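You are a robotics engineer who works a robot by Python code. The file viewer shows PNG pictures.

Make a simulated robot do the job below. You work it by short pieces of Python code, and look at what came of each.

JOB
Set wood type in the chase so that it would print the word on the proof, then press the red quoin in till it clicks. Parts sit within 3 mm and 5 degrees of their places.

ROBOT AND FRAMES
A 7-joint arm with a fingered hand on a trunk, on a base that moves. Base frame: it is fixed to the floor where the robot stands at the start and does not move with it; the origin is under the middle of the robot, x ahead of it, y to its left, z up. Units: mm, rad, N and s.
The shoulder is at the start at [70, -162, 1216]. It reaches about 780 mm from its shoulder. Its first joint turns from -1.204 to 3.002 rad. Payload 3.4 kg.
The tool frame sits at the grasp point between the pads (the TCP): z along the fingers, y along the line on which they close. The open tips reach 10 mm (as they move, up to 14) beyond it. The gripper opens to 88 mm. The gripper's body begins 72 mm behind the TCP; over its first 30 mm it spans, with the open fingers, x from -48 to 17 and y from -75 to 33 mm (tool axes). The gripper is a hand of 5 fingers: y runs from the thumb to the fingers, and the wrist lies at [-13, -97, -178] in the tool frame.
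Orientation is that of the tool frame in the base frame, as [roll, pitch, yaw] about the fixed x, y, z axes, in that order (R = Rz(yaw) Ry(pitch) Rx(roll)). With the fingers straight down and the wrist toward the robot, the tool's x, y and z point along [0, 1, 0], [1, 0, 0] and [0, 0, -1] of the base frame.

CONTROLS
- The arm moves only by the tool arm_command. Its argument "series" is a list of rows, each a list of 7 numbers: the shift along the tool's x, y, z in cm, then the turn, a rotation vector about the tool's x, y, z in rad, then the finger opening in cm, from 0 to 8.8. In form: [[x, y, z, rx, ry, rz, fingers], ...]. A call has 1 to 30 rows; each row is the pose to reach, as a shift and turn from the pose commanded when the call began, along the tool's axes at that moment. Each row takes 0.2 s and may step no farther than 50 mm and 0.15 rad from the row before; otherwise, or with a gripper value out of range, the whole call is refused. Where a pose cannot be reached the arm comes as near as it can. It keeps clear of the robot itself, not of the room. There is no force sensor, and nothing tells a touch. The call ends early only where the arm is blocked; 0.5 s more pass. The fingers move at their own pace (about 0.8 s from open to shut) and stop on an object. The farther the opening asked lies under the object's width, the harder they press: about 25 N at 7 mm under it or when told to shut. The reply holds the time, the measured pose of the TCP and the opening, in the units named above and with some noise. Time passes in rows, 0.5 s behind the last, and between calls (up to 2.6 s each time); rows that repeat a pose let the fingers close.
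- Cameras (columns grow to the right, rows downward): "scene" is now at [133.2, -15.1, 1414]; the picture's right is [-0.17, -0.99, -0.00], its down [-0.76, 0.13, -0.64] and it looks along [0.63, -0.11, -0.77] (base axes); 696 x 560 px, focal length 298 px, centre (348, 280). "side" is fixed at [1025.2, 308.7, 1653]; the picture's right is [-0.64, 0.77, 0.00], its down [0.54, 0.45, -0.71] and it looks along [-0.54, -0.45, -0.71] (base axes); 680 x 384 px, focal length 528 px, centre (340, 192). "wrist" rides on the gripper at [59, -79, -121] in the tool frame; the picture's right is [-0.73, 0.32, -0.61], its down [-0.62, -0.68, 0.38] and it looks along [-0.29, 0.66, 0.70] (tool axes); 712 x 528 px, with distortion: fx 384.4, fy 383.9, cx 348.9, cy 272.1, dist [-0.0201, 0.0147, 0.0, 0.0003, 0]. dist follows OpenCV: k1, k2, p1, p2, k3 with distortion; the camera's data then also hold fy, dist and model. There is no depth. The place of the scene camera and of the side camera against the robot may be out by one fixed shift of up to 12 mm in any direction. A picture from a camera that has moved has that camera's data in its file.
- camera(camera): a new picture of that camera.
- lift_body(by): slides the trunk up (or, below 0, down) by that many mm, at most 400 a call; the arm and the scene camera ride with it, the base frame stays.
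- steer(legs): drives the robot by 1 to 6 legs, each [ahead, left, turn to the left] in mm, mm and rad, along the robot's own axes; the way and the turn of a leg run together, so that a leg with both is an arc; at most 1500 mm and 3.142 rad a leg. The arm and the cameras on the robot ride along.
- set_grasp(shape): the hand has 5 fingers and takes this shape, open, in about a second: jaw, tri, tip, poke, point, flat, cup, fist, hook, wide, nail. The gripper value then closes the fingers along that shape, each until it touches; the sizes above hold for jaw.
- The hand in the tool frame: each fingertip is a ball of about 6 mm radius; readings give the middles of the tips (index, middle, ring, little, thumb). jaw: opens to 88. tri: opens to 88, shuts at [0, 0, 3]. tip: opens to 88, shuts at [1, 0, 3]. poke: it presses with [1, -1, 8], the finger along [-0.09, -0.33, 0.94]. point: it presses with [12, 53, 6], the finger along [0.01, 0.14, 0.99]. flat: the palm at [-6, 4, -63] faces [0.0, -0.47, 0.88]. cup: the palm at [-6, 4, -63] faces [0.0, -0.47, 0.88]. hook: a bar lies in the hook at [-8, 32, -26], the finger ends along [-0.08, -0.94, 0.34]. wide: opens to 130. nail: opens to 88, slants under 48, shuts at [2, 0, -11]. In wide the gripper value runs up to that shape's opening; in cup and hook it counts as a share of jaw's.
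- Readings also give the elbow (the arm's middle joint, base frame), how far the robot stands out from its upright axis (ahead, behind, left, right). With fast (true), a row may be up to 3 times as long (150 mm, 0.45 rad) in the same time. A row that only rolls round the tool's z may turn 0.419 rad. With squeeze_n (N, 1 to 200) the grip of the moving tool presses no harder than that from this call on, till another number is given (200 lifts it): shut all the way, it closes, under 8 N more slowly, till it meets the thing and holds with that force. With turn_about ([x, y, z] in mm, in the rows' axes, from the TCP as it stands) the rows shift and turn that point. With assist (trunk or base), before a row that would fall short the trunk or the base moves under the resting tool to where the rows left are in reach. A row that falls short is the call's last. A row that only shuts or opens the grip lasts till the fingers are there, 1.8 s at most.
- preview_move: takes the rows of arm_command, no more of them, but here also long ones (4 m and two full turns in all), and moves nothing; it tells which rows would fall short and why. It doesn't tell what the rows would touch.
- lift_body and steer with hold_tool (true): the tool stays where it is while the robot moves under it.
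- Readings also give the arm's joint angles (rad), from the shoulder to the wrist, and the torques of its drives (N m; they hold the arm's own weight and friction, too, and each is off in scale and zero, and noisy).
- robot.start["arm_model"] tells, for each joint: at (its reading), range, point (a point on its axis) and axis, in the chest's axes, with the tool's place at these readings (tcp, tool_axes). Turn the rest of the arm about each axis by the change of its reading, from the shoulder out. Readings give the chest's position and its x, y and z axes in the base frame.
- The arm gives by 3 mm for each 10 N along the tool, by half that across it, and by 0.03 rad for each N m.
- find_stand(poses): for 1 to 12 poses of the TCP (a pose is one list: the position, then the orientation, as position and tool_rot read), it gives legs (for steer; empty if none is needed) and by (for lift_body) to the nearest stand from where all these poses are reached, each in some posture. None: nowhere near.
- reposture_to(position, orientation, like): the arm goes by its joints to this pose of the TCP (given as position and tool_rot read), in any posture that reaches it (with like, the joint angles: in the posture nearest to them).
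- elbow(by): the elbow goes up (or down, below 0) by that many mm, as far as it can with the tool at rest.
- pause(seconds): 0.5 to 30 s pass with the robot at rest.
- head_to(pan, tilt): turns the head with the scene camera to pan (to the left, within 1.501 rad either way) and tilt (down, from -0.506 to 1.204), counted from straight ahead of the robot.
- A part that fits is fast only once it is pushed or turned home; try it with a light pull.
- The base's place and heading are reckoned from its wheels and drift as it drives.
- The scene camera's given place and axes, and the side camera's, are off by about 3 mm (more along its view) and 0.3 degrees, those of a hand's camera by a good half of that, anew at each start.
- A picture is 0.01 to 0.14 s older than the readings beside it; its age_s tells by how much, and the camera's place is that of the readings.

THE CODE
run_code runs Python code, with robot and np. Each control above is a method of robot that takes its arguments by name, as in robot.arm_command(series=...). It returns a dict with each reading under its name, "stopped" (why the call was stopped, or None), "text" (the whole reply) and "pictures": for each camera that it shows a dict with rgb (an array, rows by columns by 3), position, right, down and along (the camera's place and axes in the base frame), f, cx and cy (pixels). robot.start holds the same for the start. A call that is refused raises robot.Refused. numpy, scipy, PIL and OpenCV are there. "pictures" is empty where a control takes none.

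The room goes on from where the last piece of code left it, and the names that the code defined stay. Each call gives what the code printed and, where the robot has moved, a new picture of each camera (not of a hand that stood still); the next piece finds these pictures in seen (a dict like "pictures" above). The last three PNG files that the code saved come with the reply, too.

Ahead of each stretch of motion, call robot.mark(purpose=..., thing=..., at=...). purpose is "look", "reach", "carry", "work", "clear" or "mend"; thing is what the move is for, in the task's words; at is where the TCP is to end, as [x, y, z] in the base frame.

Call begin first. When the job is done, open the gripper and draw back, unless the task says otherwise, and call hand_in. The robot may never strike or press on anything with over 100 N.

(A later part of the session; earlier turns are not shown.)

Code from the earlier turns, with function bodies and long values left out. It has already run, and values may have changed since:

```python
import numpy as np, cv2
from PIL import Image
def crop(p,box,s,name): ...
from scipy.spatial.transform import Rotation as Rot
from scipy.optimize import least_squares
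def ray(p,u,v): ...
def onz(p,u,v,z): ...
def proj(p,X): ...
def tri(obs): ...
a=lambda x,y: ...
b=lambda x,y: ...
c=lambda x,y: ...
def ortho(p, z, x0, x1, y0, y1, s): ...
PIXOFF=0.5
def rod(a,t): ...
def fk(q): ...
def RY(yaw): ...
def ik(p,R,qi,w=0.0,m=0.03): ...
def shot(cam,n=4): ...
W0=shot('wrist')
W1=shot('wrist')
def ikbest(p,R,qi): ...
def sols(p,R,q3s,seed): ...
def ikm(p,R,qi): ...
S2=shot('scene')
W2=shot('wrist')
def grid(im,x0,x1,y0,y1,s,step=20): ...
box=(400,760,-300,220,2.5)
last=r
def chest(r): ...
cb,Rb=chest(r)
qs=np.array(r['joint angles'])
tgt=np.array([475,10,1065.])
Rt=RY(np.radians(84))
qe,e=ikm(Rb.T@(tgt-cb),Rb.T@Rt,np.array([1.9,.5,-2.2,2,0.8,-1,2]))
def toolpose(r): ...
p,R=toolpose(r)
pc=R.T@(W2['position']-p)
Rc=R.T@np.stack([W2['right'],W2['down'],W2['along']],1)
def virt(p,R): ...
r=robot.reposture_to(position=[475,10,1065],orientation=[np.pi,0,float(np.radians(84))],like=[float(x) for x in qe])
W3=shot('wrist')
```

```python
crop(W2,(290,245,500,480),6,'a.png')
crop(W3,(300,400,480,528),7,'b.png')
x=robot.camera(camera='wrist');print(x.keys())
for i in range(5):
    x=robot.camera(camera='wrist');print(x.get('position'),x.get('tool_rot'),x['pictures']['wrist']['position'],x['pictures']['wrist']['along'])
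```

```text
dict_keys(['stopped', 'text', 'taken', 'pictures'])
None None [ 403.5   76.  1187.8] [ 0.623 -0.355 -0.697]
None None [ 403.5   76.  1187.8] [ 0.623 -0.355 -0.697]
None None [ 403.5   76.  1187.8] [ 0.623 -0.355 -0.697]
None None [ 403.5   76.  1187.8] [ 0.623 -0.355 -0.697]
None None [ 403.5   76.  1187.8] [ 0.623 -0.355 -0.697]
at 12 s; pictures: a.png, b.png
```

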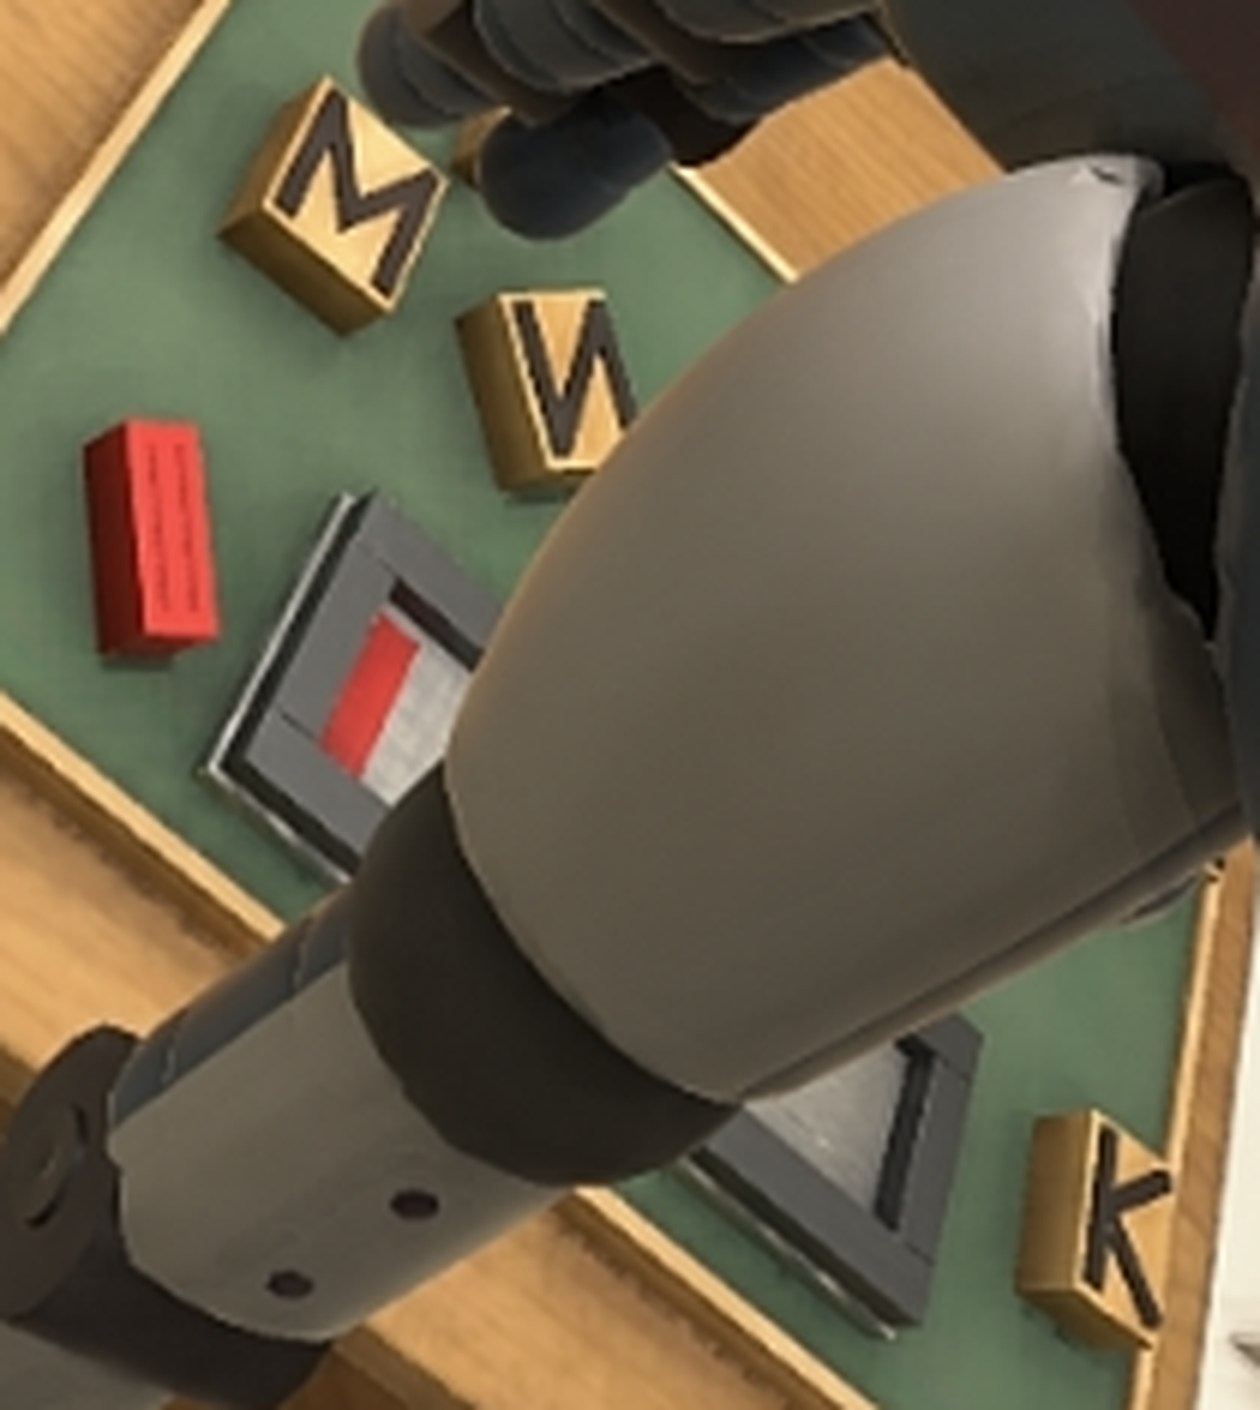

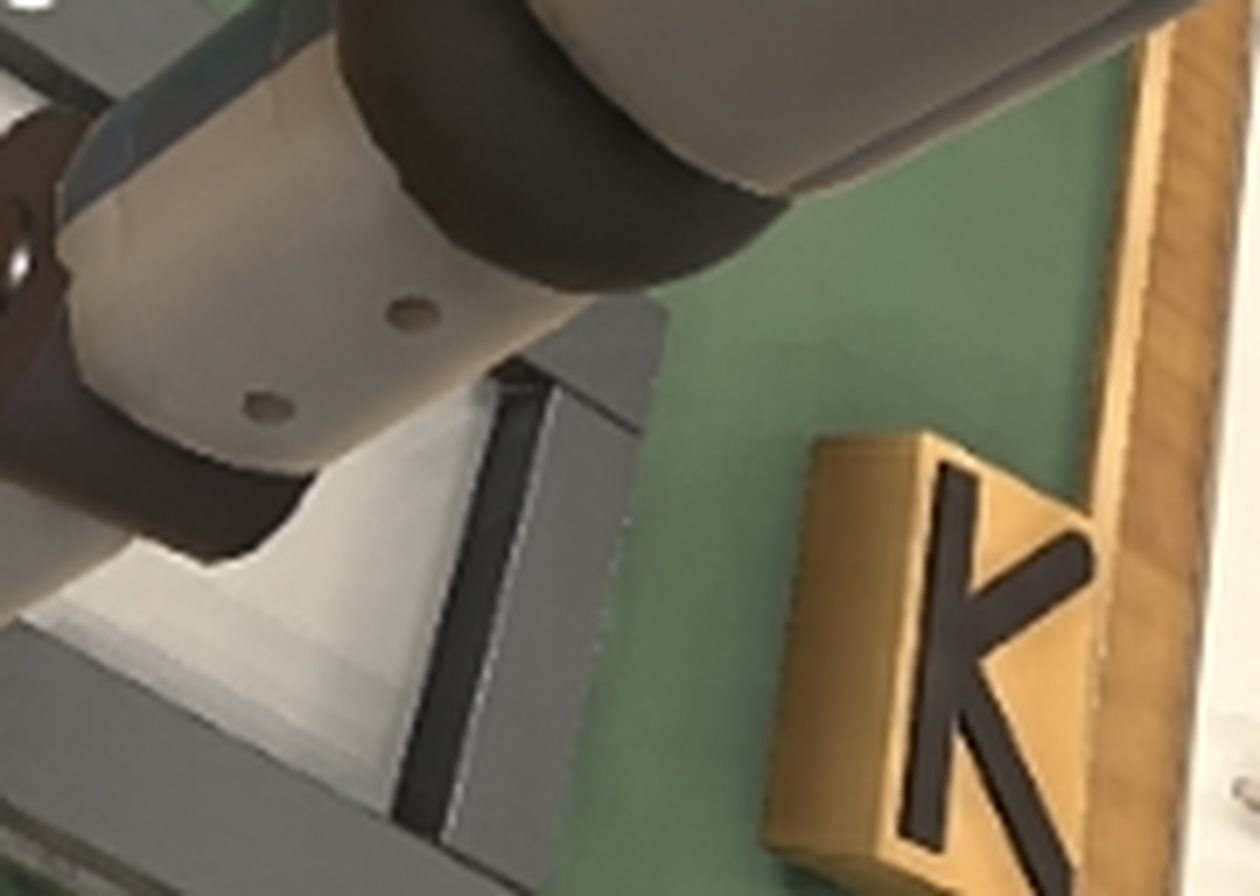

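```python
w3=lambda x,y:(x/3,120+y/3); w3b=lambda x,y:(300+x/7,400+y/7); w2=lambda x,y:(290+x/6,245+y/6)
pp={'M fl':(w3(468,102),w2(327,76)),'M fr':(w3(617,209),w2(448,178)),'M nr':(w3(522,328),w2(392,308)),'M nl':(w3(349,213),w2(262,205)),
'M b nl':(w3(336,259),w2(220,237)),'M b nr':(w3(501,361),w2(343,338)),
'N fl':(w3(672,314),w2(497,292)),'N fr':(w3(801,314),w2(604,289)),'N nl':(w3(720,477),w2(549,473)),'N b fl':(w3(648,350),w2(457,321)),'N b nl':(w3(690,506),w2(505,494)),
'Q fl':(w3(78,435),w2(124,419)),'Q fr':(w3(202,440),w2(196,422)),'Q nr':(w3(188,680),w2(218,636)),'Q nl':(w3(54,684),w2(144,640)),'Q b nl':(w3(53,710),w2(100,654)),
'C o fl':(w3(485,507),w2(377,493)),'C o nl':(w3(209,828),w2(243,757)),'C i fl':(w3(496,596),w2(400,579)),'C i nl':(w3(345,790),w2(322,746)),
'C i fr':(w3b(555,385),w2(936,1050)),'C i nr':(w3b(440,842),w2(896,1237)),'C o fr':(w3b(668,312),w2(984,1035)),'C bed fr':(w3b(497,393),w2(910,1057)),
'red fr':(w3(546,664),w2(420,645)),'red fl':(w3(482,624),w2(383,613)),
'K fl':(w3b(925,432),w2(1093,1108)),'K nl':(w3b(878,850),w2(1064,1295)),'K b fl':(w3b(815,437),w2(1035,1118)),'K b nl':(w3b(763,848),w2(1016,1293))}
X={}
for k,(u,v) in pp.items():
    X[k],e=tri([(W3,*u),(W2,*v)]);print(k.ljust(9),X[k].round(1),round(e[0],2))
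dd=lambda a,b:np.linalg.norm(X[a]-X[b]).round(1)
print('M',dd('M fl','M nl'),dd('M fr','M nr'),dd('M fl','M fr'),'N',dd('N fl','N nl'),dd('N fl','N fr'),'Q',dd('Q fl','Q nl'),dd('Q fl','Q fr'),'C',dd('C i fl','C i nl'),dd('C i fr','C i nr'),dd('C i fl','C i fr'))
```

```text
M fl      [626.4 136.3 916.4] 0.34
M fr      [626.4  91.  916.4] 0.72
M nr      [576.5  91.3 916.7] 0.85
M nl      [575.9 136.9 917.1] 0.01
M b nl    [575.1 136.  897.4] 0.07
M b nr    [576.6  91.1 895.6] 0.07
N fl      [607.7  62.9 914.8] 0.25
N fr      [633.   32.4 917.5] 0.25
N nl      [569.8  28.9 915.7] 0.8
N b fl    [605.1  62.  897.7] 0.45
N b nl    [567.6  29.5 899. ] 0.26
Q fl      [500.2 142.8 914.1] 0.08
Q fr      [511.4 126.4 914.8] 0.36
Q nr      [467.9  98.8 915.4] 0.04
Q nl      [457.  115.3 914.5] 0.98
Q b nl    [457.2 115.5 895.9] 0.12
C o fl    [530.5  73.1 912.7] 0.21
C o nl    [446.8  80.1 914.1] 0.43
C i fl    [511.6  60.1 916.2] 0.21
C i nl    [461.5  63.2 915.2] 0.57
C i fr    [ 497.3 -145.4  916.7] 0.08
C i nr    [ 448.1 -147.6  910.7] 0.85
C o fr    [ 512.8 -164.3  914.1] 0.86
C bed fr  [ 495.5 -143.4  909.2] 0.59
red fr    [507.7  41.3 904.3] 0.12
red fl    [505.5  58.3 910.4] 1.3
K fl      [ 515.1 -210.8  915.3] 0.28
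K nl      [ 468.6 -223.8  902.4] 0.08
K b fl    [ 516.  -213.6  892.4] 0.52
K b nl    [ 464.7 -212.5  894.5] 0.79
M 50.4 50.0 45.3 N 50.9 39.7 Q 51.3 19.9 C 50.1 49.6 206.0
at 12 s; pictures: none, as the robot has not moved
```

```python
from scipy.ndimage import map_coordinates, gaussian_filter
def Rz(a): return rod([0,0,1],a)
# box frame: x = toward letter top (length L), y = left (width W), z up; origin at centre of TOP face
def boxc(c,R,L,W,H):
    v=np.array([[1,1,0],[1,-1,0],[-1,-1,0],[-1,1,0],[1,1,-2],[1,-1,-2],[-1,-1,-2],[-1,1,-2]])*[L/2,W/2,H/2]
    return c+v@R.T
FACES=[((0,1,2,3),(0,0,1)),((0,1,5,4),(1,0,0)),((1,2,6,5),(0,-1,0)),((2,3,7,6),(-1,0,0)),((3,0,4,7),(0,1,0))]
def box_edges(c,R,L,W,H,cam,kind='wood',bottom=True):
    V=boxc(c,R,L,W,H);vis=[]
    for f,n in FACES:
        d=cam-V[list(f)].mean(0);vis.append((R@n)@d/np.linalg.norm(d))
    E=[];sil='RB' if kind=='wood' else 'RG'
    for i in range(4):
        a,b=i,(i+1)%4
        if vis[i+1]>0.12: E.append((a,b,(0,1,2,3),'R',-1))
        elif vis[i+1]<0.0: E.append((a,b,(0,1,2,3),sil,-1))
        if vis[i+1]>0.12:
            if bottom: E.append((a+4,b+4,FACES[i+1][0],sil,-1))
            if vis[(i-1)%4+1]<0: E.append((a,a+4,FACES[i+1][0],sil,-1))
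            if vis[(i+1)%4+1]<0: E.append((b,b+4,FACES[i+1][0],sil,-1))
    return E
def chans(p):
    if '_ch' not in p:
        f=p['rgb'].astype(float)
        p['_ch']={'R':f[...,0],'RB':f[...,0]-f[...,2],'RG':f[...,0]-f[...,1],'Y':f.mean(2),'GB':f[...,1]-f[...,2]}
    return p['_ch']
def measure(p,A,B,Cin,ch,pol,w,mask=None,thr=4,step=3):
    a,b,cin=proj(p,[A,B,Cin]);n=int(np.linalg.norm(b-a)/step)
    if n<3: return []
    n=min(n,60)
    ts=(np.arange(n)+.5)/n;ts=ts[(ts>.08)&(ts<.92)]
    U=proj(p,A+np.outer(ts,B-A));t=(b-a)/np.linalg.norm(b-a);nn=np.array([-t[1],t[0]])
    if nn@((a+b)/2-cin)<0: nn=-nn
    s=np.arange(-w-1,w+1.01,.25);im=chans(p)[ch];out=[];h,wd=im.shape
    for tt,u in zip(ts,U):
        if not(4<u[0]<wd-4 and 4<u[1]<h-4): continue
        if mask is not None and mask[int(u[1]),int(u[0])]: continue
        pr=np.mean([map_coordinates(im,[(u[1]+k*t[1]+s*nn[1])-PIXOFF,(u[0]+k*t[0]+s*nn[0])-PIXOFF],order=1,mode='nearest') for k in(-1,0,1)],0)
        g=gaussian_filter(pr,2.0,order=1,mode='nearest')*4
        g=np.abs(g) if pol==0 else g*pol
        gg=g*np.exp(-(s/(1.5*w))**2);gg[:4]=-1e9;gg[-4:]=-1e9
        i=int(np.argmax(gg))
        while 0<i<len(s)-1 and (g[i+1]>g[i] or g[i-1]>g[i]): i+=1 if g[i+1]>g[i-1] else -1
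        if i<3 or i>len(s)-4 or g[i]<thr: continue
        de=g[i-1]-2*g[i]+g[i+1];o=s[i]+(.25*.5*(g[i-1]-g[i+1])/de if de<0 else 0)
        out.append((tt,u+o*nn,nn))
    return out
def handmask(p):
    f=p['rgb'].astype(float);m=np.zeros(f.shape[:2],'u1')
    cv2.fillPoly(m,[np.array([[712,260],[560,205],[480,183],[440,195],[385,212],[345,250],[352,270],[375,290],[405,283],[425,275],[400,300],[362,345],[358,368],[342,395],[300,412],[258,465],[262,502],[290,502],[345,482],[392,446],[420,430],[500,398],[560,490],[600,528],[712,528]])],1)
    return m
HM=handmask(W2)
def chase_V(x,y,yaw,Li,Wi,rf,rs,zt,zb):
    R=Rz(yaw);c=np.array([x,y,zt])
    return np.vstack([boxc(c,R,Wi,Li,zt-zb),boxc(c,R,Wi+2*rf,Li+2*rs,0)[:4]])
def chase_edges(V,cam):
    E=[];c=V[:4].mean(0)
    for i in range(4):
        a,b=i,(i+1)%4;m=(V[a]+V[b])/2;n=(m-c)/np.linalg.norm(m-c);d=(cam-m)/np.linalg.norm(cam-m);v=-n@d
        if v>0.15: E+= [(a,b,(0,1,2,3),'Y',1),(a+4,b+4,(4,5,6,7),'Y',-1),(a+8,b+8,(0,1,2,3),'GB',1)]
        elif v<-0.02:
            E.append((a,b,(0,1,2,3),'Y',-1))
            if v<-0.2: E.append((a+8,b+8,(0,1,2,3),'Y',-1))
    return E
def campert(p,d):
    q=dict(p);M=np.stack([p['right'],p['down'],p['along']],1)
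    q['position']=np.array(p['position'])+M@d[:3];M=M@Rot.from_rotvec(d[3:6]/1000).as_matrix();q['right'],q['down'],q['along']=M.T;return q
def show(p,items,box,s,name,pts=None):
    im=np.array(Image.fromarray(p['rgb']).crop(box).resize(((box[2]-box[0])*s,(box[3]-box[1])*s),Image.LANCZOS))
    for V,E in items:
        for e in E:
            U=(proj(p,V[e[0]]+np.outer(np.linspace(0,1,8),V[e[1]]-V[e[0]]))-box[:2])*s-.5
            cv2.polylines(im,[np.round(U*16).astype('i4')],False,(0,255,255),1,cv2.LINE_AA,4)
    for u in (pts or []):
        cv2.circle(im,tuple(np.round(((u-box[:2])*s-.5)*16).astype(int)),20,(255,0,255),-1,cv2.LINE_AA,4)
    Image.fromarray(im).save(name)
# scene model
G=dict(zt=916.,H=20.,L=50.,cx=479.,cy=-42.,cyaw=-0.068,Li=206.,Wi=52.,rf=17.,rs=15.,czt=913.,czb=903.,QL=50.,QH=20.)
BL={'M':[601.5,113.8,0,45],'N':[601.5,30.,np.radians(39),39],'Z':[595,-50,np.radians(-1),32],'E':[677,68,0,31],'S':[662,-86,np.radians(-17),33],'H1':[649,-146,np.radians(-32),39],'H2':[636,-232,np.radians(96),39],'K':[490,-230,np.radians(-1),36],'Q':[484,120.8,np.radians(33),20]}
for k,v in BL.items():
    for n,x in zip('xyaw',v): G[k+n]=float(x)
def objV(G,k):
    if k=='C': return chase_V(G['cx'],G['cy'],G['cyaw'],G['Li'],G['Wi'],G['rf'],G['rs'],G['czt'],G['czb'])
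    return boxc(*objB(G,k))
def objB(G,k):
    if k=='Q': return np.array([G['Qx'],G['Qy'],G['zt']-G['H']+G['QH']]),Rz(G['Qa']),G['QL'],G['Qw'],G['QH']
    return np.array([G[k+'x'],G[k+'y'],G['zt']]),Rz(G[k+'a']),G['L'],G[k+'w'],G['H']
def objE(G,k,cam):
    if k=='C': return chase_edges(objV(G,k),cam)
    return box_edges(*objB(G,k),cam,'red' if k=='Q' else 'wood')
def getcam(G,n,p):
    d=np.array([G.get('m%d'%i,0)+G.get(n+'d%d'%i,0) for i in range(6)],float)
    q=campert(p,d);q['_ch']=chans(p);return q
def fit(G,views,free,prior,ws=(4,2.5,1.5),verbose=True,Vf=None,Ef=None):
    G=dict(G);Vf=Vf or objV;Ef=Ef or objE
    for k in free: G.setdefault(k,0.)
    for w in ws:
        M=[]
        for n,p,objs,mask in views:
            q=getcam(G,n,p)
            for k in objs:
                V=Vf(G,k)
                for a,b,f,ch,pol in Ef(G,k,q['position']):
                    m=measure(q,V[a],V[b],V[list(f)].mean(0),ch,pol,w,mask)
                    if len(m)>=2: M.append((n,k,a,b,np.array([x[0] for x in m]),np.array([x[1] for x in m]),np.array([x[2] for x in m])))
        def res(x,split=False):
            g=dict(G);g.update(zip(free,x));cams={n:getcam(g,n,p) for n,p,_,_ in views};Vs={}
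            out=[]
            for n,k,a,b,ts,U,N in M:
                if k not in Vs: Vs[k]=Vf(g,k)
                V=Vs[k];e=((proj(cams[n],V[a]+np.outer(ts,V[b]-V[a]))-U)*N).sum(1)
                out.append(e if split else np.sign(e)*np.sqrt(np.log1p((e/.5)**2))*2/np.sqrt(max(len(e),4)))
            if split: return out
            return np.r_[np.concatenate(out),[(g[k]-m)/s for k,(m,s) in prior.items() if k in free]]
        x0=np.array([G[k] for k in free]);sc=np.array([.01 if k.endswith('a') or k=='cyaw' else 1. for k in free])
        r_=least_squares(res,x0,x_scale=sc,max_nfev=25);G.update(zip(free,map(float,r_.x)))
    sd=np.sqrt(np.diag(np.linalg.pinv(r_.jac.T@r_.jac)))
    e=np.concatenate(res(r_.x,True))
    if verbose: print('n',len(e),'med',np.median(np.abs(e)).round(2),' '.join('%s=%.*f(%.*f)'%(k,(1 if s_==1 else 1),G[k]*(1 if s_==1 else 57.296),1,d*(1 if s_==1 else 57.296)) for k,d,s_ in zip(free,sd,sc)))
    fit.M=M;fit.res=res(r_.x,True)
    return G
views=[('W3',W3,['C','M','N','Z','E','Q','K','S'],HM),('W2',W2,['C','M','N','Q','K'],HM)]
free=['zt','H','L','cx','cy','cyaw','Li','Wi','rf','rs','czt','czb','QL','QH']+[k+n for k in ['M','N','Z','E','Q','K','S'] for n in 'xyaw']+[n+'d%d'%i for n in ('W3','W2') for i in range(6)]
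prior={n+'d%d'%i:(0,.4 if i<3 else 1.) for n in ('W3','W2') for i in range(6)};prior.update(Sw=(33,1),Kw=(36,1))
G=fit(G,views,free,prior,ws=(4,3,2,1.5))
def view(G,n,p,objs,box,s,name,Vf=None,Ef=None):
    Vf=Vf or objV;Ef=Ef or objE
    q=getcam(G,n,p);show(q,[(Vf(G,k),Ef(G,k,q['position'])) for k in objs],box,s,name,[u for m in fit.M if m[0]==n for u in m[5]])
view(G,'W3',W3,views[0][2],(0,130,480,528),3,'a.png')
view(G,'W2',W2,views[1][2],(290,245,500,480),5,'b.png')
```

```text
n 842 med 0.11 zt=914.3(0.9) H=20.3(0.2) L=50.6(0.2) cx=480.9(0.6) cy=-43.1(0.7) cyaw=-4.1(0.1) Li=209.3(0.8) Wi=51.9(0.3) rf=15.7(0.2) rs=15.9(0.3) czt=912.1(1.0) czb=902.0(1.2) QL=50.6(0.2) QH=20.4(0.5) Mx=602.6(0.8) My=113.1(0.5) Ma=0.2(0.4) Mw=47.8(0.5) Nx=602.9(0.8) Ny=30.3(0.5) Na=41.2(0.5) Nw=41.6(0.3) Zx=595.9(0.8) Zy=-50.3(0.7) Za=-1.4(0.7) Zw=32.1(0.4) Ex=677.6(1.0) Ey=68.4(0.5) Ea=0.9(0.5) Ew=30.2(0.3) Qx=484.2(0.5) Qy=120.9(0.4) Qa=32.6(0.3) Qw=20.1(0.2) Kx=490.4(0.6) Ky=-229.8(1.1) Ka=0.4(0.8) Kw=36.1(0.4) Sx=660.5(1.0) Sy=-85.1(0.8) Sa=-18.2(1.1) Sw=33.9(0.4) W3d0=0.2(0.4) W3d1=0.0(0.4) W3d2=-0.1(0.4) W3d3=-0.2(0.9) W3d4=0.3(0.9) W3d5=0.3(0.8) W2d0=-0.2(0.4) W2d1=-0.1(0.4) W2d2=0.1(0.4) W2d3=0.3(0.7) W2d4=-0.9(0.7) W2d5=-0.2(0.8)
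at 12 s; pictures: a.png, b.png
```

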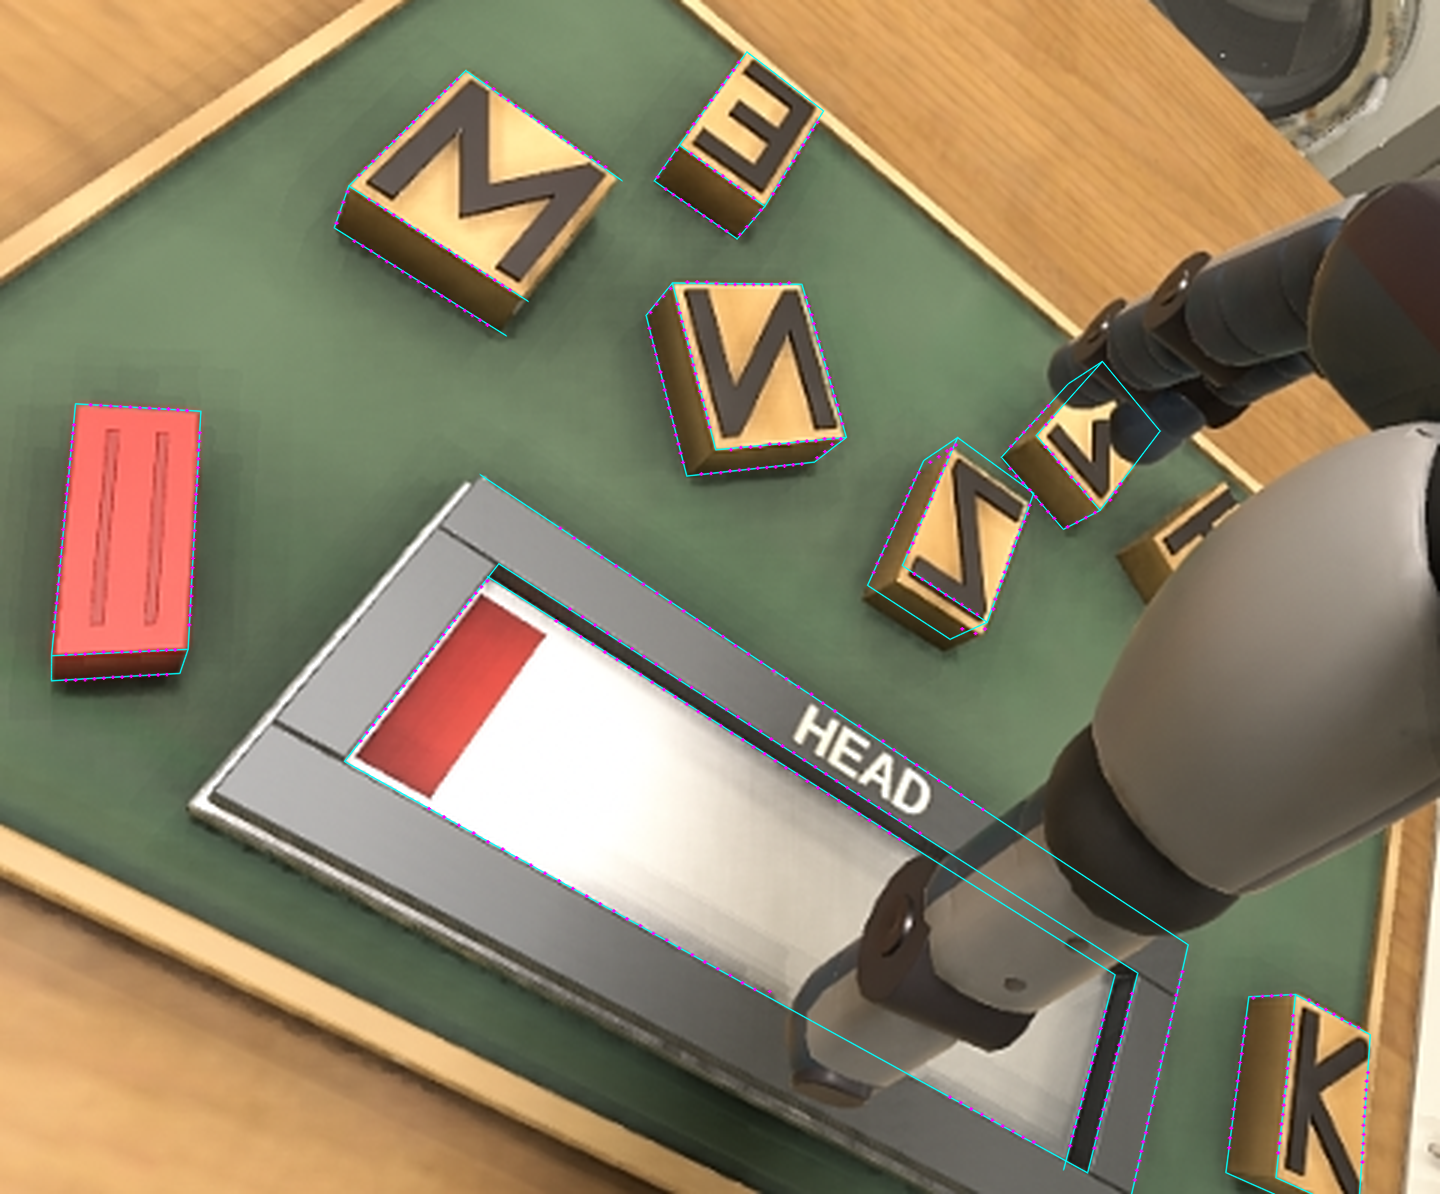

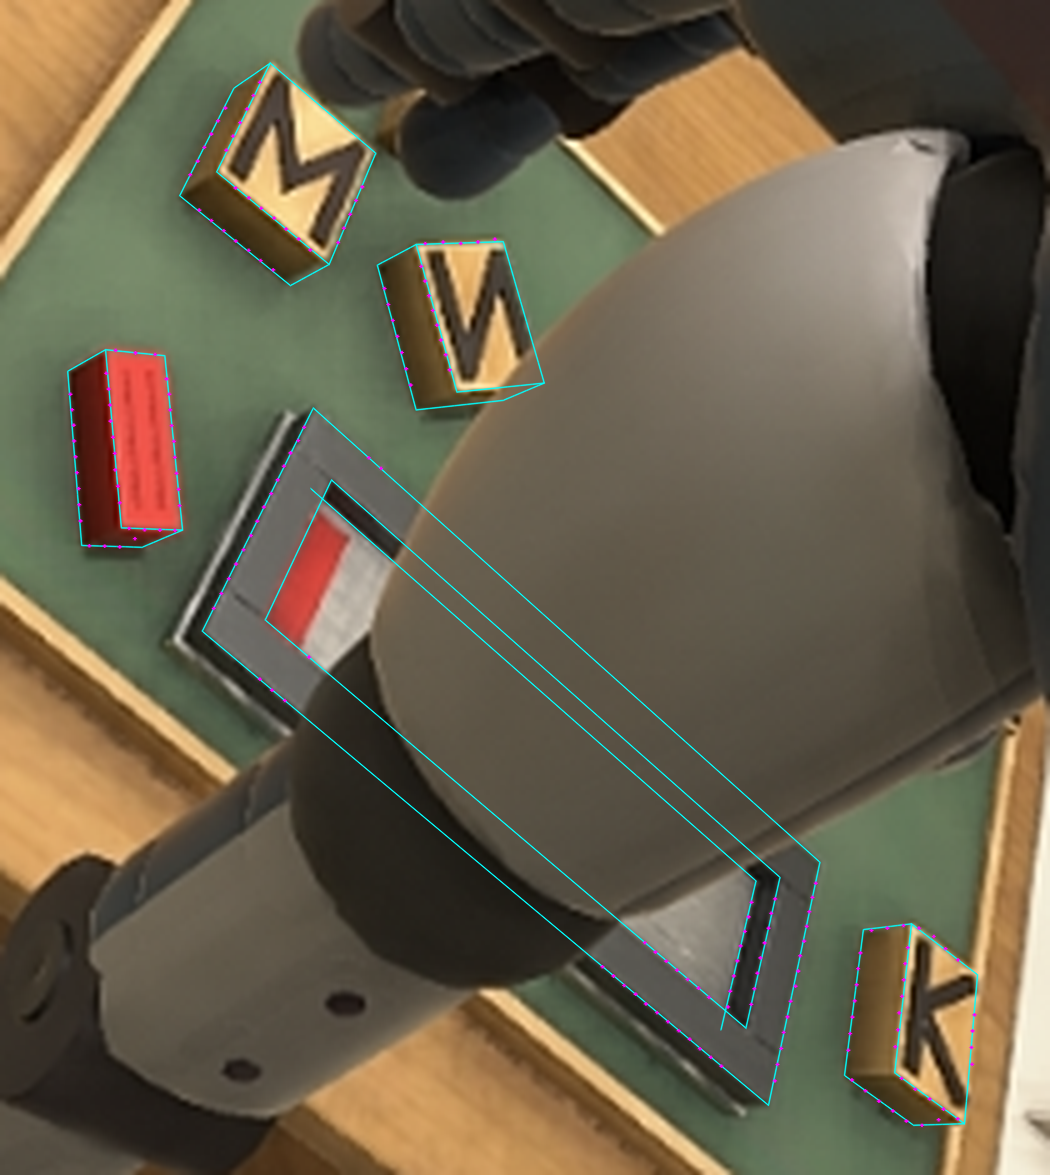

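```python
from scipy.spatial.transform import Slerp
from scipy.interpolate import CubicSpline, PchipInterpolator
cmd={'p':np.array([475,10,1065.]),'R':RY(np.radians(84)),'g':86.}
LOG=[]
def plan(wps,v=32.,w=0.125,ease=True,nmin=2):
    # wps: list of (p,R,g); smooth path from the commanded pose
    Ps=np.array([cmd['p']]+[x[0] for x in wps],float);Rs=Rot.from_matrix(np.array([cmd['R']]+[x[1] for x in wps]));Gs=np.array([cmd['g']]+[x[2] for x in wps],float)
    seg=[max(np.linalg.norm(Ps[i+1]-Ps[i])/(wps[i][3] if len(wps[i])>3 else v),(Rs[i].inv()*Rs[i+1]).magnitude()/w,.3) for i in range(len(wps))]
    T=np.r_[0,np.cumsum(seg)];tot=T[-1]
    if ease:
        n=max(nmin,int(np.ceil(tot+1.5)));vel=np.minimum(1,np.minimum(np.arange(1,n+1),np.arange(n,0,-1))/2.5-.05);ts=np.cumsum(vel)/vel.sum()*tot
    else:
        n=max(nmin,int(np.ceil(tot)));ts=np.arange(1,n+1)/n*tot
    ts[-1]=tot;ts=np.minimum(ts,tot)
    pi=PchipInterpolator(T,Ps)(ts);ri=Slerp(T,Rs)(ts);gi=np.interp(ts,T,Gs)
    return [(pi[i],ri[i].as_matrix(),gi[i]) for i in range(n)]
def rows(path):
    return [[float(x) for x in np.r_[cmd['R'].T@(p-cmd['p'])/10,Rot.from_matrix(cmd['R'].T@R).as_rotvec(),g/10]] for p,R,g in path]
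def run(path,**kw):
    global last
    r=robot.arm_command(series=rows(path),**kw);last=r
    cmd.update(p=np.array(path[-1][0],float),R=path[-1][1],g=path[-1][2])
    p,R=toolpose(r);LOG.append((dict(cmd),r))
    print('t',r['clock'],'stopped',r['stopped'],'pos',p,'err',(p-cmd['p']).round(1),'rot err',(Rot.from_matrix(R@cmd['R'].T).as_rotvec()*1000).round(0),'w',r['width'],'\n tips',[r['fingertips'][i] for i in (0,1,4)],'\n q',r['joint angles'],'tq',r['joint torques'])
    extra=[l for l in r['text'].split('\n') if l.split(':')[0] not in r]
    if extra: print(extra)
    return r
def pv(path): print(robot.preview_move(series=rows(path))['text'])
G['Zx']=592.5;G['Zy']=-49.5
RS=RY(np.pi/2+G['Sa'])
path=plan([(np.array([640,-76,975.]),RS,60),(np.array([G['Sx'],G['Sy'],945]),RS,60,20)])
print(len(path));pv(path)
r=run(path)
W4=shot('wrist');print(r['pictures']['wrist']['position'],W4['position'])
```

```text
10
every row is in reach
fingertips at the last pose, as now bent (base frame): [[709.0, -94.0, 943.0], [706.0, -107.0, 942.0], [648.0, -103.0, 991.0], [644.0, -112.0, 996.0], [613.0, -69.0, 944.0]]
t 14.5 stopped None pos [660.4 -86.1 944.4] err [-0.1 -1.  -0.6] rot err [6. 1. 1.] w 60.9 
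 tips [[6.8, 36.8, 3.1], [-7.1, 36.0, 2.6], [-0.5, -37.1, 3.2]] 
 q [1.717, 0.611, -2.147, 1.491, 1.007, -0.925, 1.525] tq [14.89, 0.03, 4.61, -1.17, -0.48, 0.02, 0.02]
Traceback (most recent call last):
  File "code18", line 35, in <module>
    W4=shot('wrist');print(r['pictures']['wrist']['position'],W4['position'])
                           ~~~~~~~~~~~~~^^^^^^^^^
KeyError: 'wrist'
at 14 s; pictures: scene, wrist, side
```

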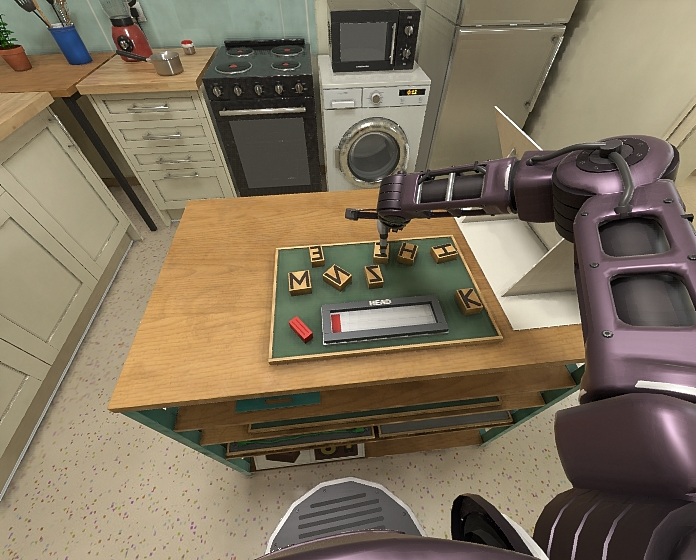

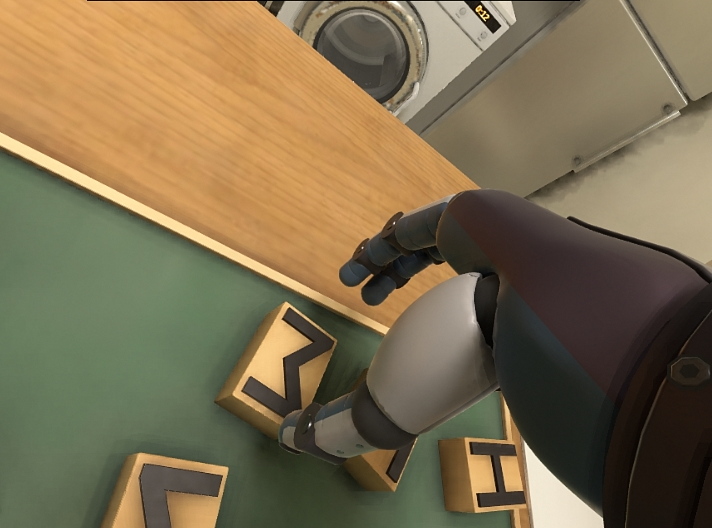

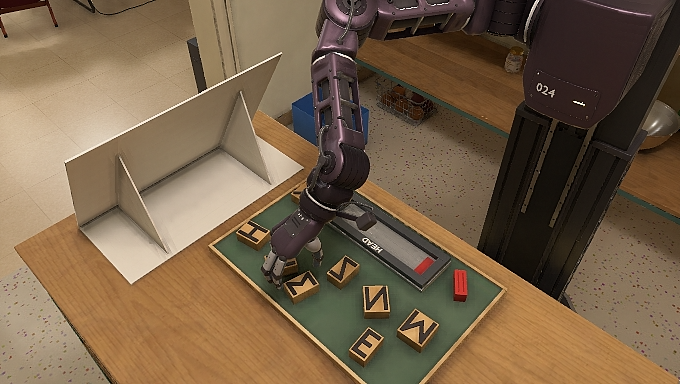

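```python
def tipsW(r,p=None):
    t,R=toolpose(r);return t+np.array(r['fingertips'])@R.T
def hmask(r):
    m=np.zeros((528,712),'u1');v=virt(np.zeros(3),np.eye(3));U=proj(v,np.array(r['fingertips']))
    cv2.fillPoly(m,[np.array([[712,260],[560,205],[480,183],[440,195],[432,240],[440,275],[400,300],[362,360],[345,400],[355,440],[392,456],[425,438],[500,398],[560,490],[600,528],[712,528]])],1)
    I=lambda u:tuple(int(x) for x in u)
    cv2.line(m,I(U[0]),(400,235),1,44);cv2.line(m,(400,235),(450,218),1,50);cv2.line(m,I(U[1]),(440,245),1,40)
    th=U[4];cv2.line(m,I(th),I(th+[32,8]),1,58);cv2.line(m,I(th+[32,8]),(390,412),1,70)
    return m
def snap(n=3):
    w=shot('wrist',n);w['r']=last;w['mask']=hmask(last);w['cmd']=dict(cmd);return w
W4=snap()
for w,rr in ((W4,last),):
    p,R=toolpose(rr);print(R.T@(w['position']-p),Rot.from_matrix(Rc.T@R.T@np.stack([w['right'],w['down'],w['along']],1)).as_rotvec()*1000)
views=[('W3',W3,['C','M','N','Z','E','Q','K','S'],HM),('W2',W2,['C','M','N','Q','K'],HM),('W4',W4,['S','Z','H1','H2'],W4['mask'])]
def pri(names,st=.4,sr=1.): return {n+'d%d'%i:(0,st if i<3 else sr) for n in names for i in range(6)}
prior=pri(['W2','W3','W4']);prior.update({'m%d'%i:(0,1.5 if i<3 else 3) for i in range(6)})
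free=['zt','H','L','cx','cy','cyaw','Li','Wi','rf','rs','czt','czb','QL','QH']+[k+n for k in ['M','N','Z','E','Q','K','S','H1','H2'] for n in 'xyaw']+list(prior)
prior.update(H1w=(40,1),H2w=(40,1))
G=fit(G,views,free,prior,ws=(6,4,3,2,1.5))
view(G,'W4',W4,views[2][2],(90,230,540,528),3,'a.png')
im=W4['rgb'].copy();im[W4['mask']>0]=(im[W4['mask']>0]*.7+[60,0,0]).astype('u1')
w=dict(W4);w['rgb']=im
U=proj(getcam(G,'W4',W4),tipsW(last));print(U)
show(w,[],(250,200,450,480),4,'b.png',list(U))
```

```text
[  60.199  -77.627 -123.1  ] [ 0.593  1.944 -1.683]
n 1208 med 0.11 zt=914.5(1.6) H=20.4(0.1) L=50.8(0.2) cx=481.5(1.5) cy=-42.1(1.5) cyaw=-4.0(0.2) Li=209.1(0.8) Wi=52.0(0.3) rf=15.7(0.2) rs=15.8(0.3) czt=911.8(1.8) czb=901.6(1.9) QL=50.6(0.2) QH=20.4(0.5) Mx=603.1(1.6) My=114.3(1.6) Ma=0.3(0.4) Mw=47.7(0.5) Nx=603.4(1.6) Ny=31.5(1.5) Na=41.2(0.5) Nw=41.6(0.3) Zx=591.5(1.5) Zy=-48.8(1.5) Za=-1.0(0.3) Zw=31.8(0.1) Ex=678.1(1.7) Ey=69.6(1.6) Ea=1.0(0.5) Ew=30.2(0.3) Qx=484.6(1.6) Qy=121.9(1.5) Qa=32.7(0.4) Qw=20.1(0.2) Kx=490.8(1.4) Ky=-227.8(1.6) Ka=0.4(0.8) Kw=35.9(0.4) Sx=661.2(1.5) Sy=-83.6(1.5) Sa=-17.9(0.3) Sw=33.9(0.2) H1x=648.1(1.5) H1y=-145.1(1.5) H1a=-32.0(0.9) H1w=39.1(0.4) H2x=633.5(1.5) H2y=-230.6(1.6) H2a=96.6(0.3) H2w=38.0(0.2) W2d0=-0.0(0.4) W2d1=-0.0(0.4) W2d2=0.0(0.4) W2d3=0.2(0.8) W2d4=-0.2(0.8) W2d5=-0.5(0.8) W3d0=0.1(0.3) W3d1=-0.1(0.3) W3d2=-0.1(0.3) W3d3=0.2(0.8) W3d4=0.1(0.8) W3d5=0.3(0.8) W4d0=-0.1(0.4) W4d1=0.1(0.4) W4d2=0.1(0.4) W4d3=-0.2(1.0) W4d4=-0.1(0.9) W4d5=0.3(1.0) m0=0.1(1.5) m1=-0.1(1.4) m2=0.2(1.5) m3=1.7(1.5) m4=-2.2(1.4) m5=0.8(2.1)
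[[346.556 280.236]
 [368.075 299.195]
 [460.649 366.778]
 [491.237 381.47 ]
 [291.723 442.424]]
at 14 s; pictures: a.png, b.png
```

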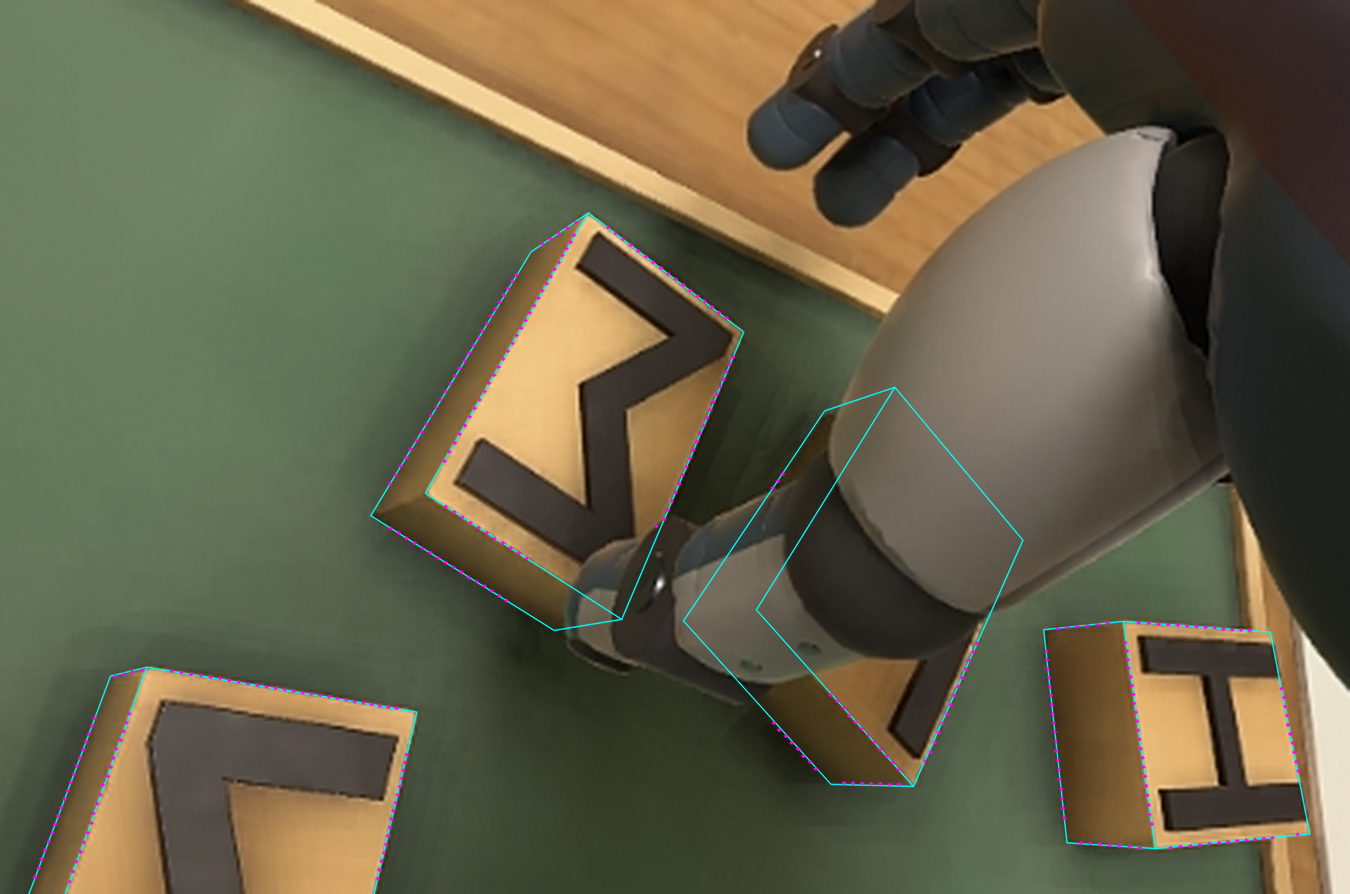

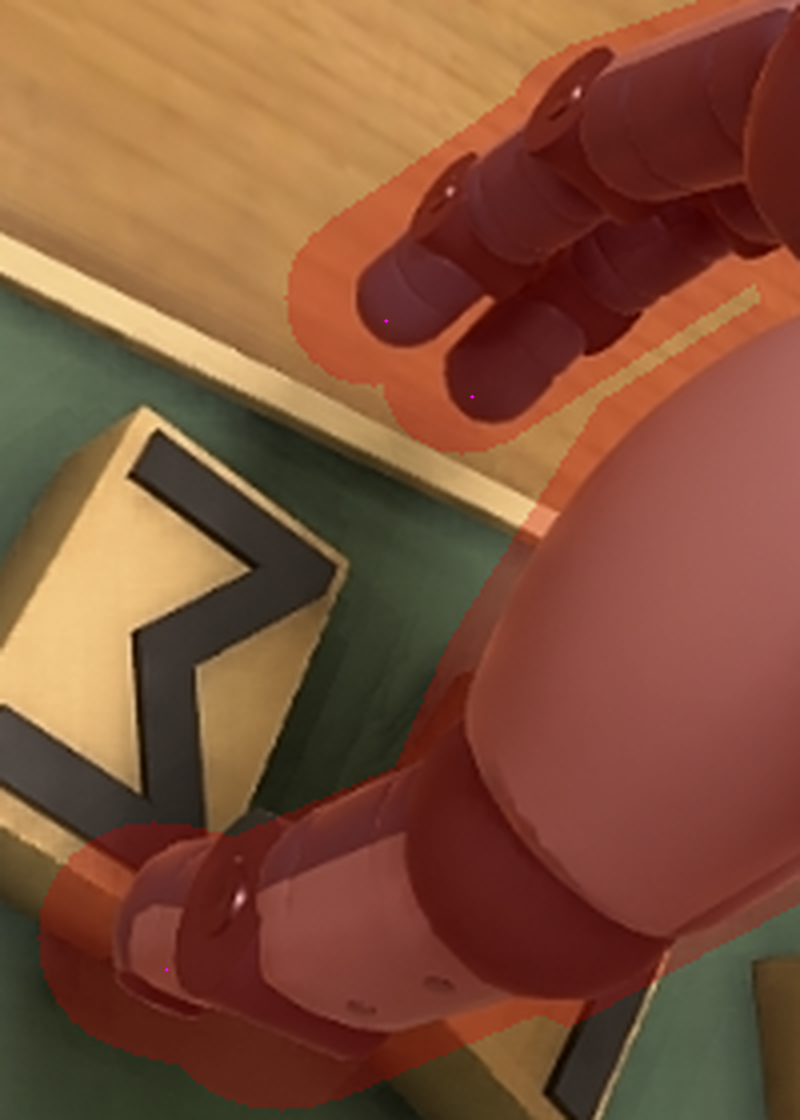

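```python
MS=[(W0,robot.start),(W3,None),(W4,last)]
def camM(w): return np.stack([w['right'],w['down'],w['along']],1)
MP=[];MR=[]
def addmount(w,r):
    p,R=toolpose(r);MP.append(R.T@(w['position']-p));MR.append(Rot.from_matrix(R.T@camM(w)).as_rotvec())
addmount(W0,robot.start);addmount(W4,last)
addmount(W2,{'position':[284.2,240.4,1222.2],'tool_rot':[-3.141,-0.003,1.567]});addmount(W3,{'position':[475.6,11.1,1065.4],'tool_rot':[-3.138,0,1.469]});addmount(W1,{'position':[197.9,-387.4,1222.0],'tool_rot':[-3.14,0,1.567]})
def toolcam(w):
    Rm=Rot.from_rotvec(np.array(MR)).mean().as_matrix();R=camM(w)@Rm.T;R=Rot.from_matrix(R).as_matrix();return w['position']-R@np.mean(MP,0),R
def snap(n=3):
    w=shot('wrist',n);w['r']=last;w['mask']=hmask(last);w['cmd']=dict(cmd);addmount(w,last)
    p,R=toolcam(w);print('tool by cam',p.round(1),'err',(p-cmd['p']).round(1),(Rot.from_matrix(R@cmd['R'].T).as_rotvec()*1000).round(0));return w
p,R=toolcam(W4);print(p,p-cmd['p'],Rot.from_matrix(R@cmd['R'].T).as_rotvec()*1000,np.mean(MP,0))
err=p-cmd['p']
RS=RY(np.pi/2+G['Sa'])
tg=np.array([660.2,-82.9,911.0])-err*[1,1,1]
print(tg)
robot.mark(purpose='reach',thing='wood type Σ',at=[float(x) for x in tg])
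r=run(plan([(tg+[0,0,18],RS,60,14),(tg,RS,60,12)]))
W5=snap()
```

```text
[661.918 -84.952 944.809] [ 1.383  0.108 -0.191] [3.358 1.794 0.762] [  58.299  -78.763 -122.822]
[658.817 -83.008 911.191]
t 16.0 stopped None pos [659.7 -83.2 912.3] err [ 0.9 -0.2  1.1] rot err [7. 2. 4.] w 60.9 
 tips [[6.8, 36.8, 3.1], [-7.1, 36.0, 2.6], [-0.5, -37.1, 3.2]] 
 q [1.637, 0.592, -2.143, 1.452, 0.937, -0.888, 1.567] tq [13.91, -0.38, 4.59, -1.51, -0.42, 0.11, -0.05]
tool by cam [659.6 -82.4 911.3] err [0.8 0.6 0.1] [6. 1. 2.]
at 16 s; pictures: scene, wrist, side
```

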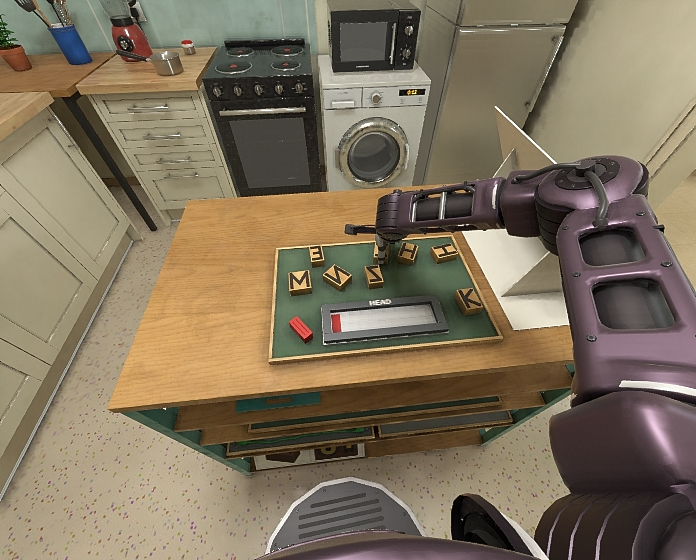

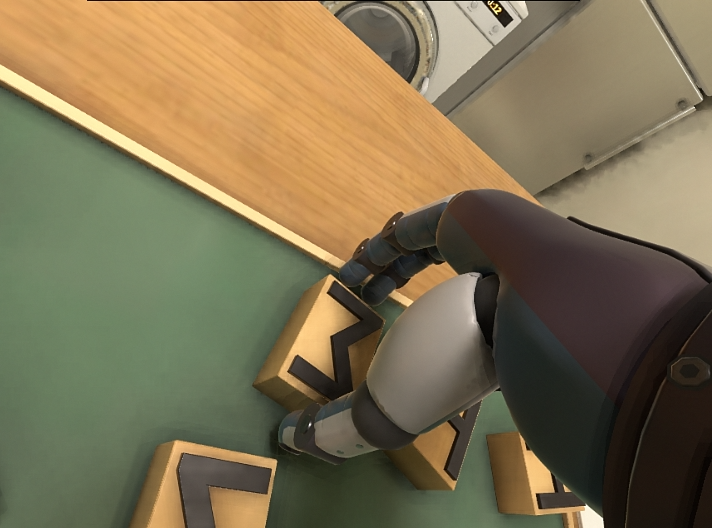

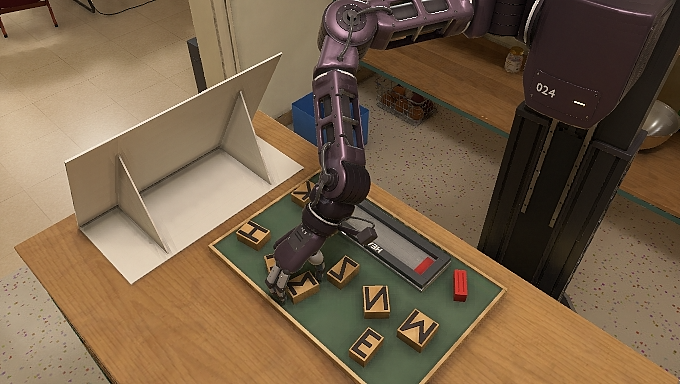

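```python
views.append(('W5',W5,['S','Z','H1','H2'],W5['mask']))
prior.update(pri(['W5']));free+=list(pri(['W5']))
G=fit(G,views,free,prior,ws=(3,2,1.5))
q=getcam(G,'W5',W5);p,R=toolcam(W5)
print('block in tool',R.T@(objB(G,'S')[0]-p))
view(G,'W5',W5,['S'],(230,220,430,470),5,'a.png')
D5=shot('side');crop(D5,(240,230,350,330),10,'b.png')
```

```text
n 1523 med 0.12 zt=914.7(1.6) H=20.5(0.1) L=50.7(0.2) cx=481.2(1.4) cy=-41.8(1.5) cyaw=-4.0(0.2) Li=208.9(0.7) Wi=51.9(0.3) rf=15.7(0.2) rs=15.8(0.3) czt=912.0(1.8) czb=901.8(1.8) QL=50.6(0.2) QH=20.4(0.5) Mx=602.6(1.6) My=114.5(1.5) Ma=0.3(0.4) Mw=47.6(0.5) Nx=602.8(1.5) Ny=31.7(1.5) Na=41.3(0.5) Nw=41.5(0.3) Zx=591.0(1.4) Zy=-48.5(1.4) Za=-0.8(0.3) Zw=31.8(0.1) Ex=677.5(1.6) Ey=69.8(1.5) Ea=1.0(0.5) Ew=30.2(0.3) Qx=484.3(1.5) Qy=122.0(1.5) Qa=32.7(0.4) Qw=20.1(0.2) Kx=490.5(1.4) Ky=-227.3(1.5) Ka=0.4(0.8) Kw=35.8(0.4) Sx=660.6(1.5) Sy=-83.2(1.5) Sa=-17.8(0.2) Sw=33.8(0.2) H1x=647.8(1.5) H1y=-143.9(1.5) H1a=-31.6(0.6) H1w=40.0(1.0) H2x=632.9(1.4) H2y=-229.7(1.5) H2a=96.5(0.2) H2w=37.8(0.2) W2d0=0.0(0.4) W2d1=-0.0(0.4) W2d2=0.1(0.4) W2d3=0.3(0.8) W2d4=-0.0(0.8) W2d5=-0.5(0.8) W3d0=0.1(0.3) W3d1=-0.1(0.3) W3d2=-0.2(0.3) W3d3=0.2(0.8) W3d4=-0.0(0.8) W3d5=0.3(0.8) W4d0=-0.3(0.3) W4d1=0.3(0.3) W4d2=-0.1(0.3) W4d3=-0.4(0.9) W4d4=-0.4(0.9) W4d5=0.5(0.8) m0=0.2(1.5) m1=-0.0(1.4) m2=0.2(1.5) m3=1.4(1.4) m4=-2.8(1.3) m5=0.7(2.0) W5d0=0.2(0.3) W5d1=-0.2(0.3) W5d2=0.3(0.3) W5d3=0.1(0.9) W5d4=0.2(0.9) W5d5=-0.2(0.8)
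block in tool [-0.458  1.162 -3.406]
at 16 s; pictures: a.png, b.png
```

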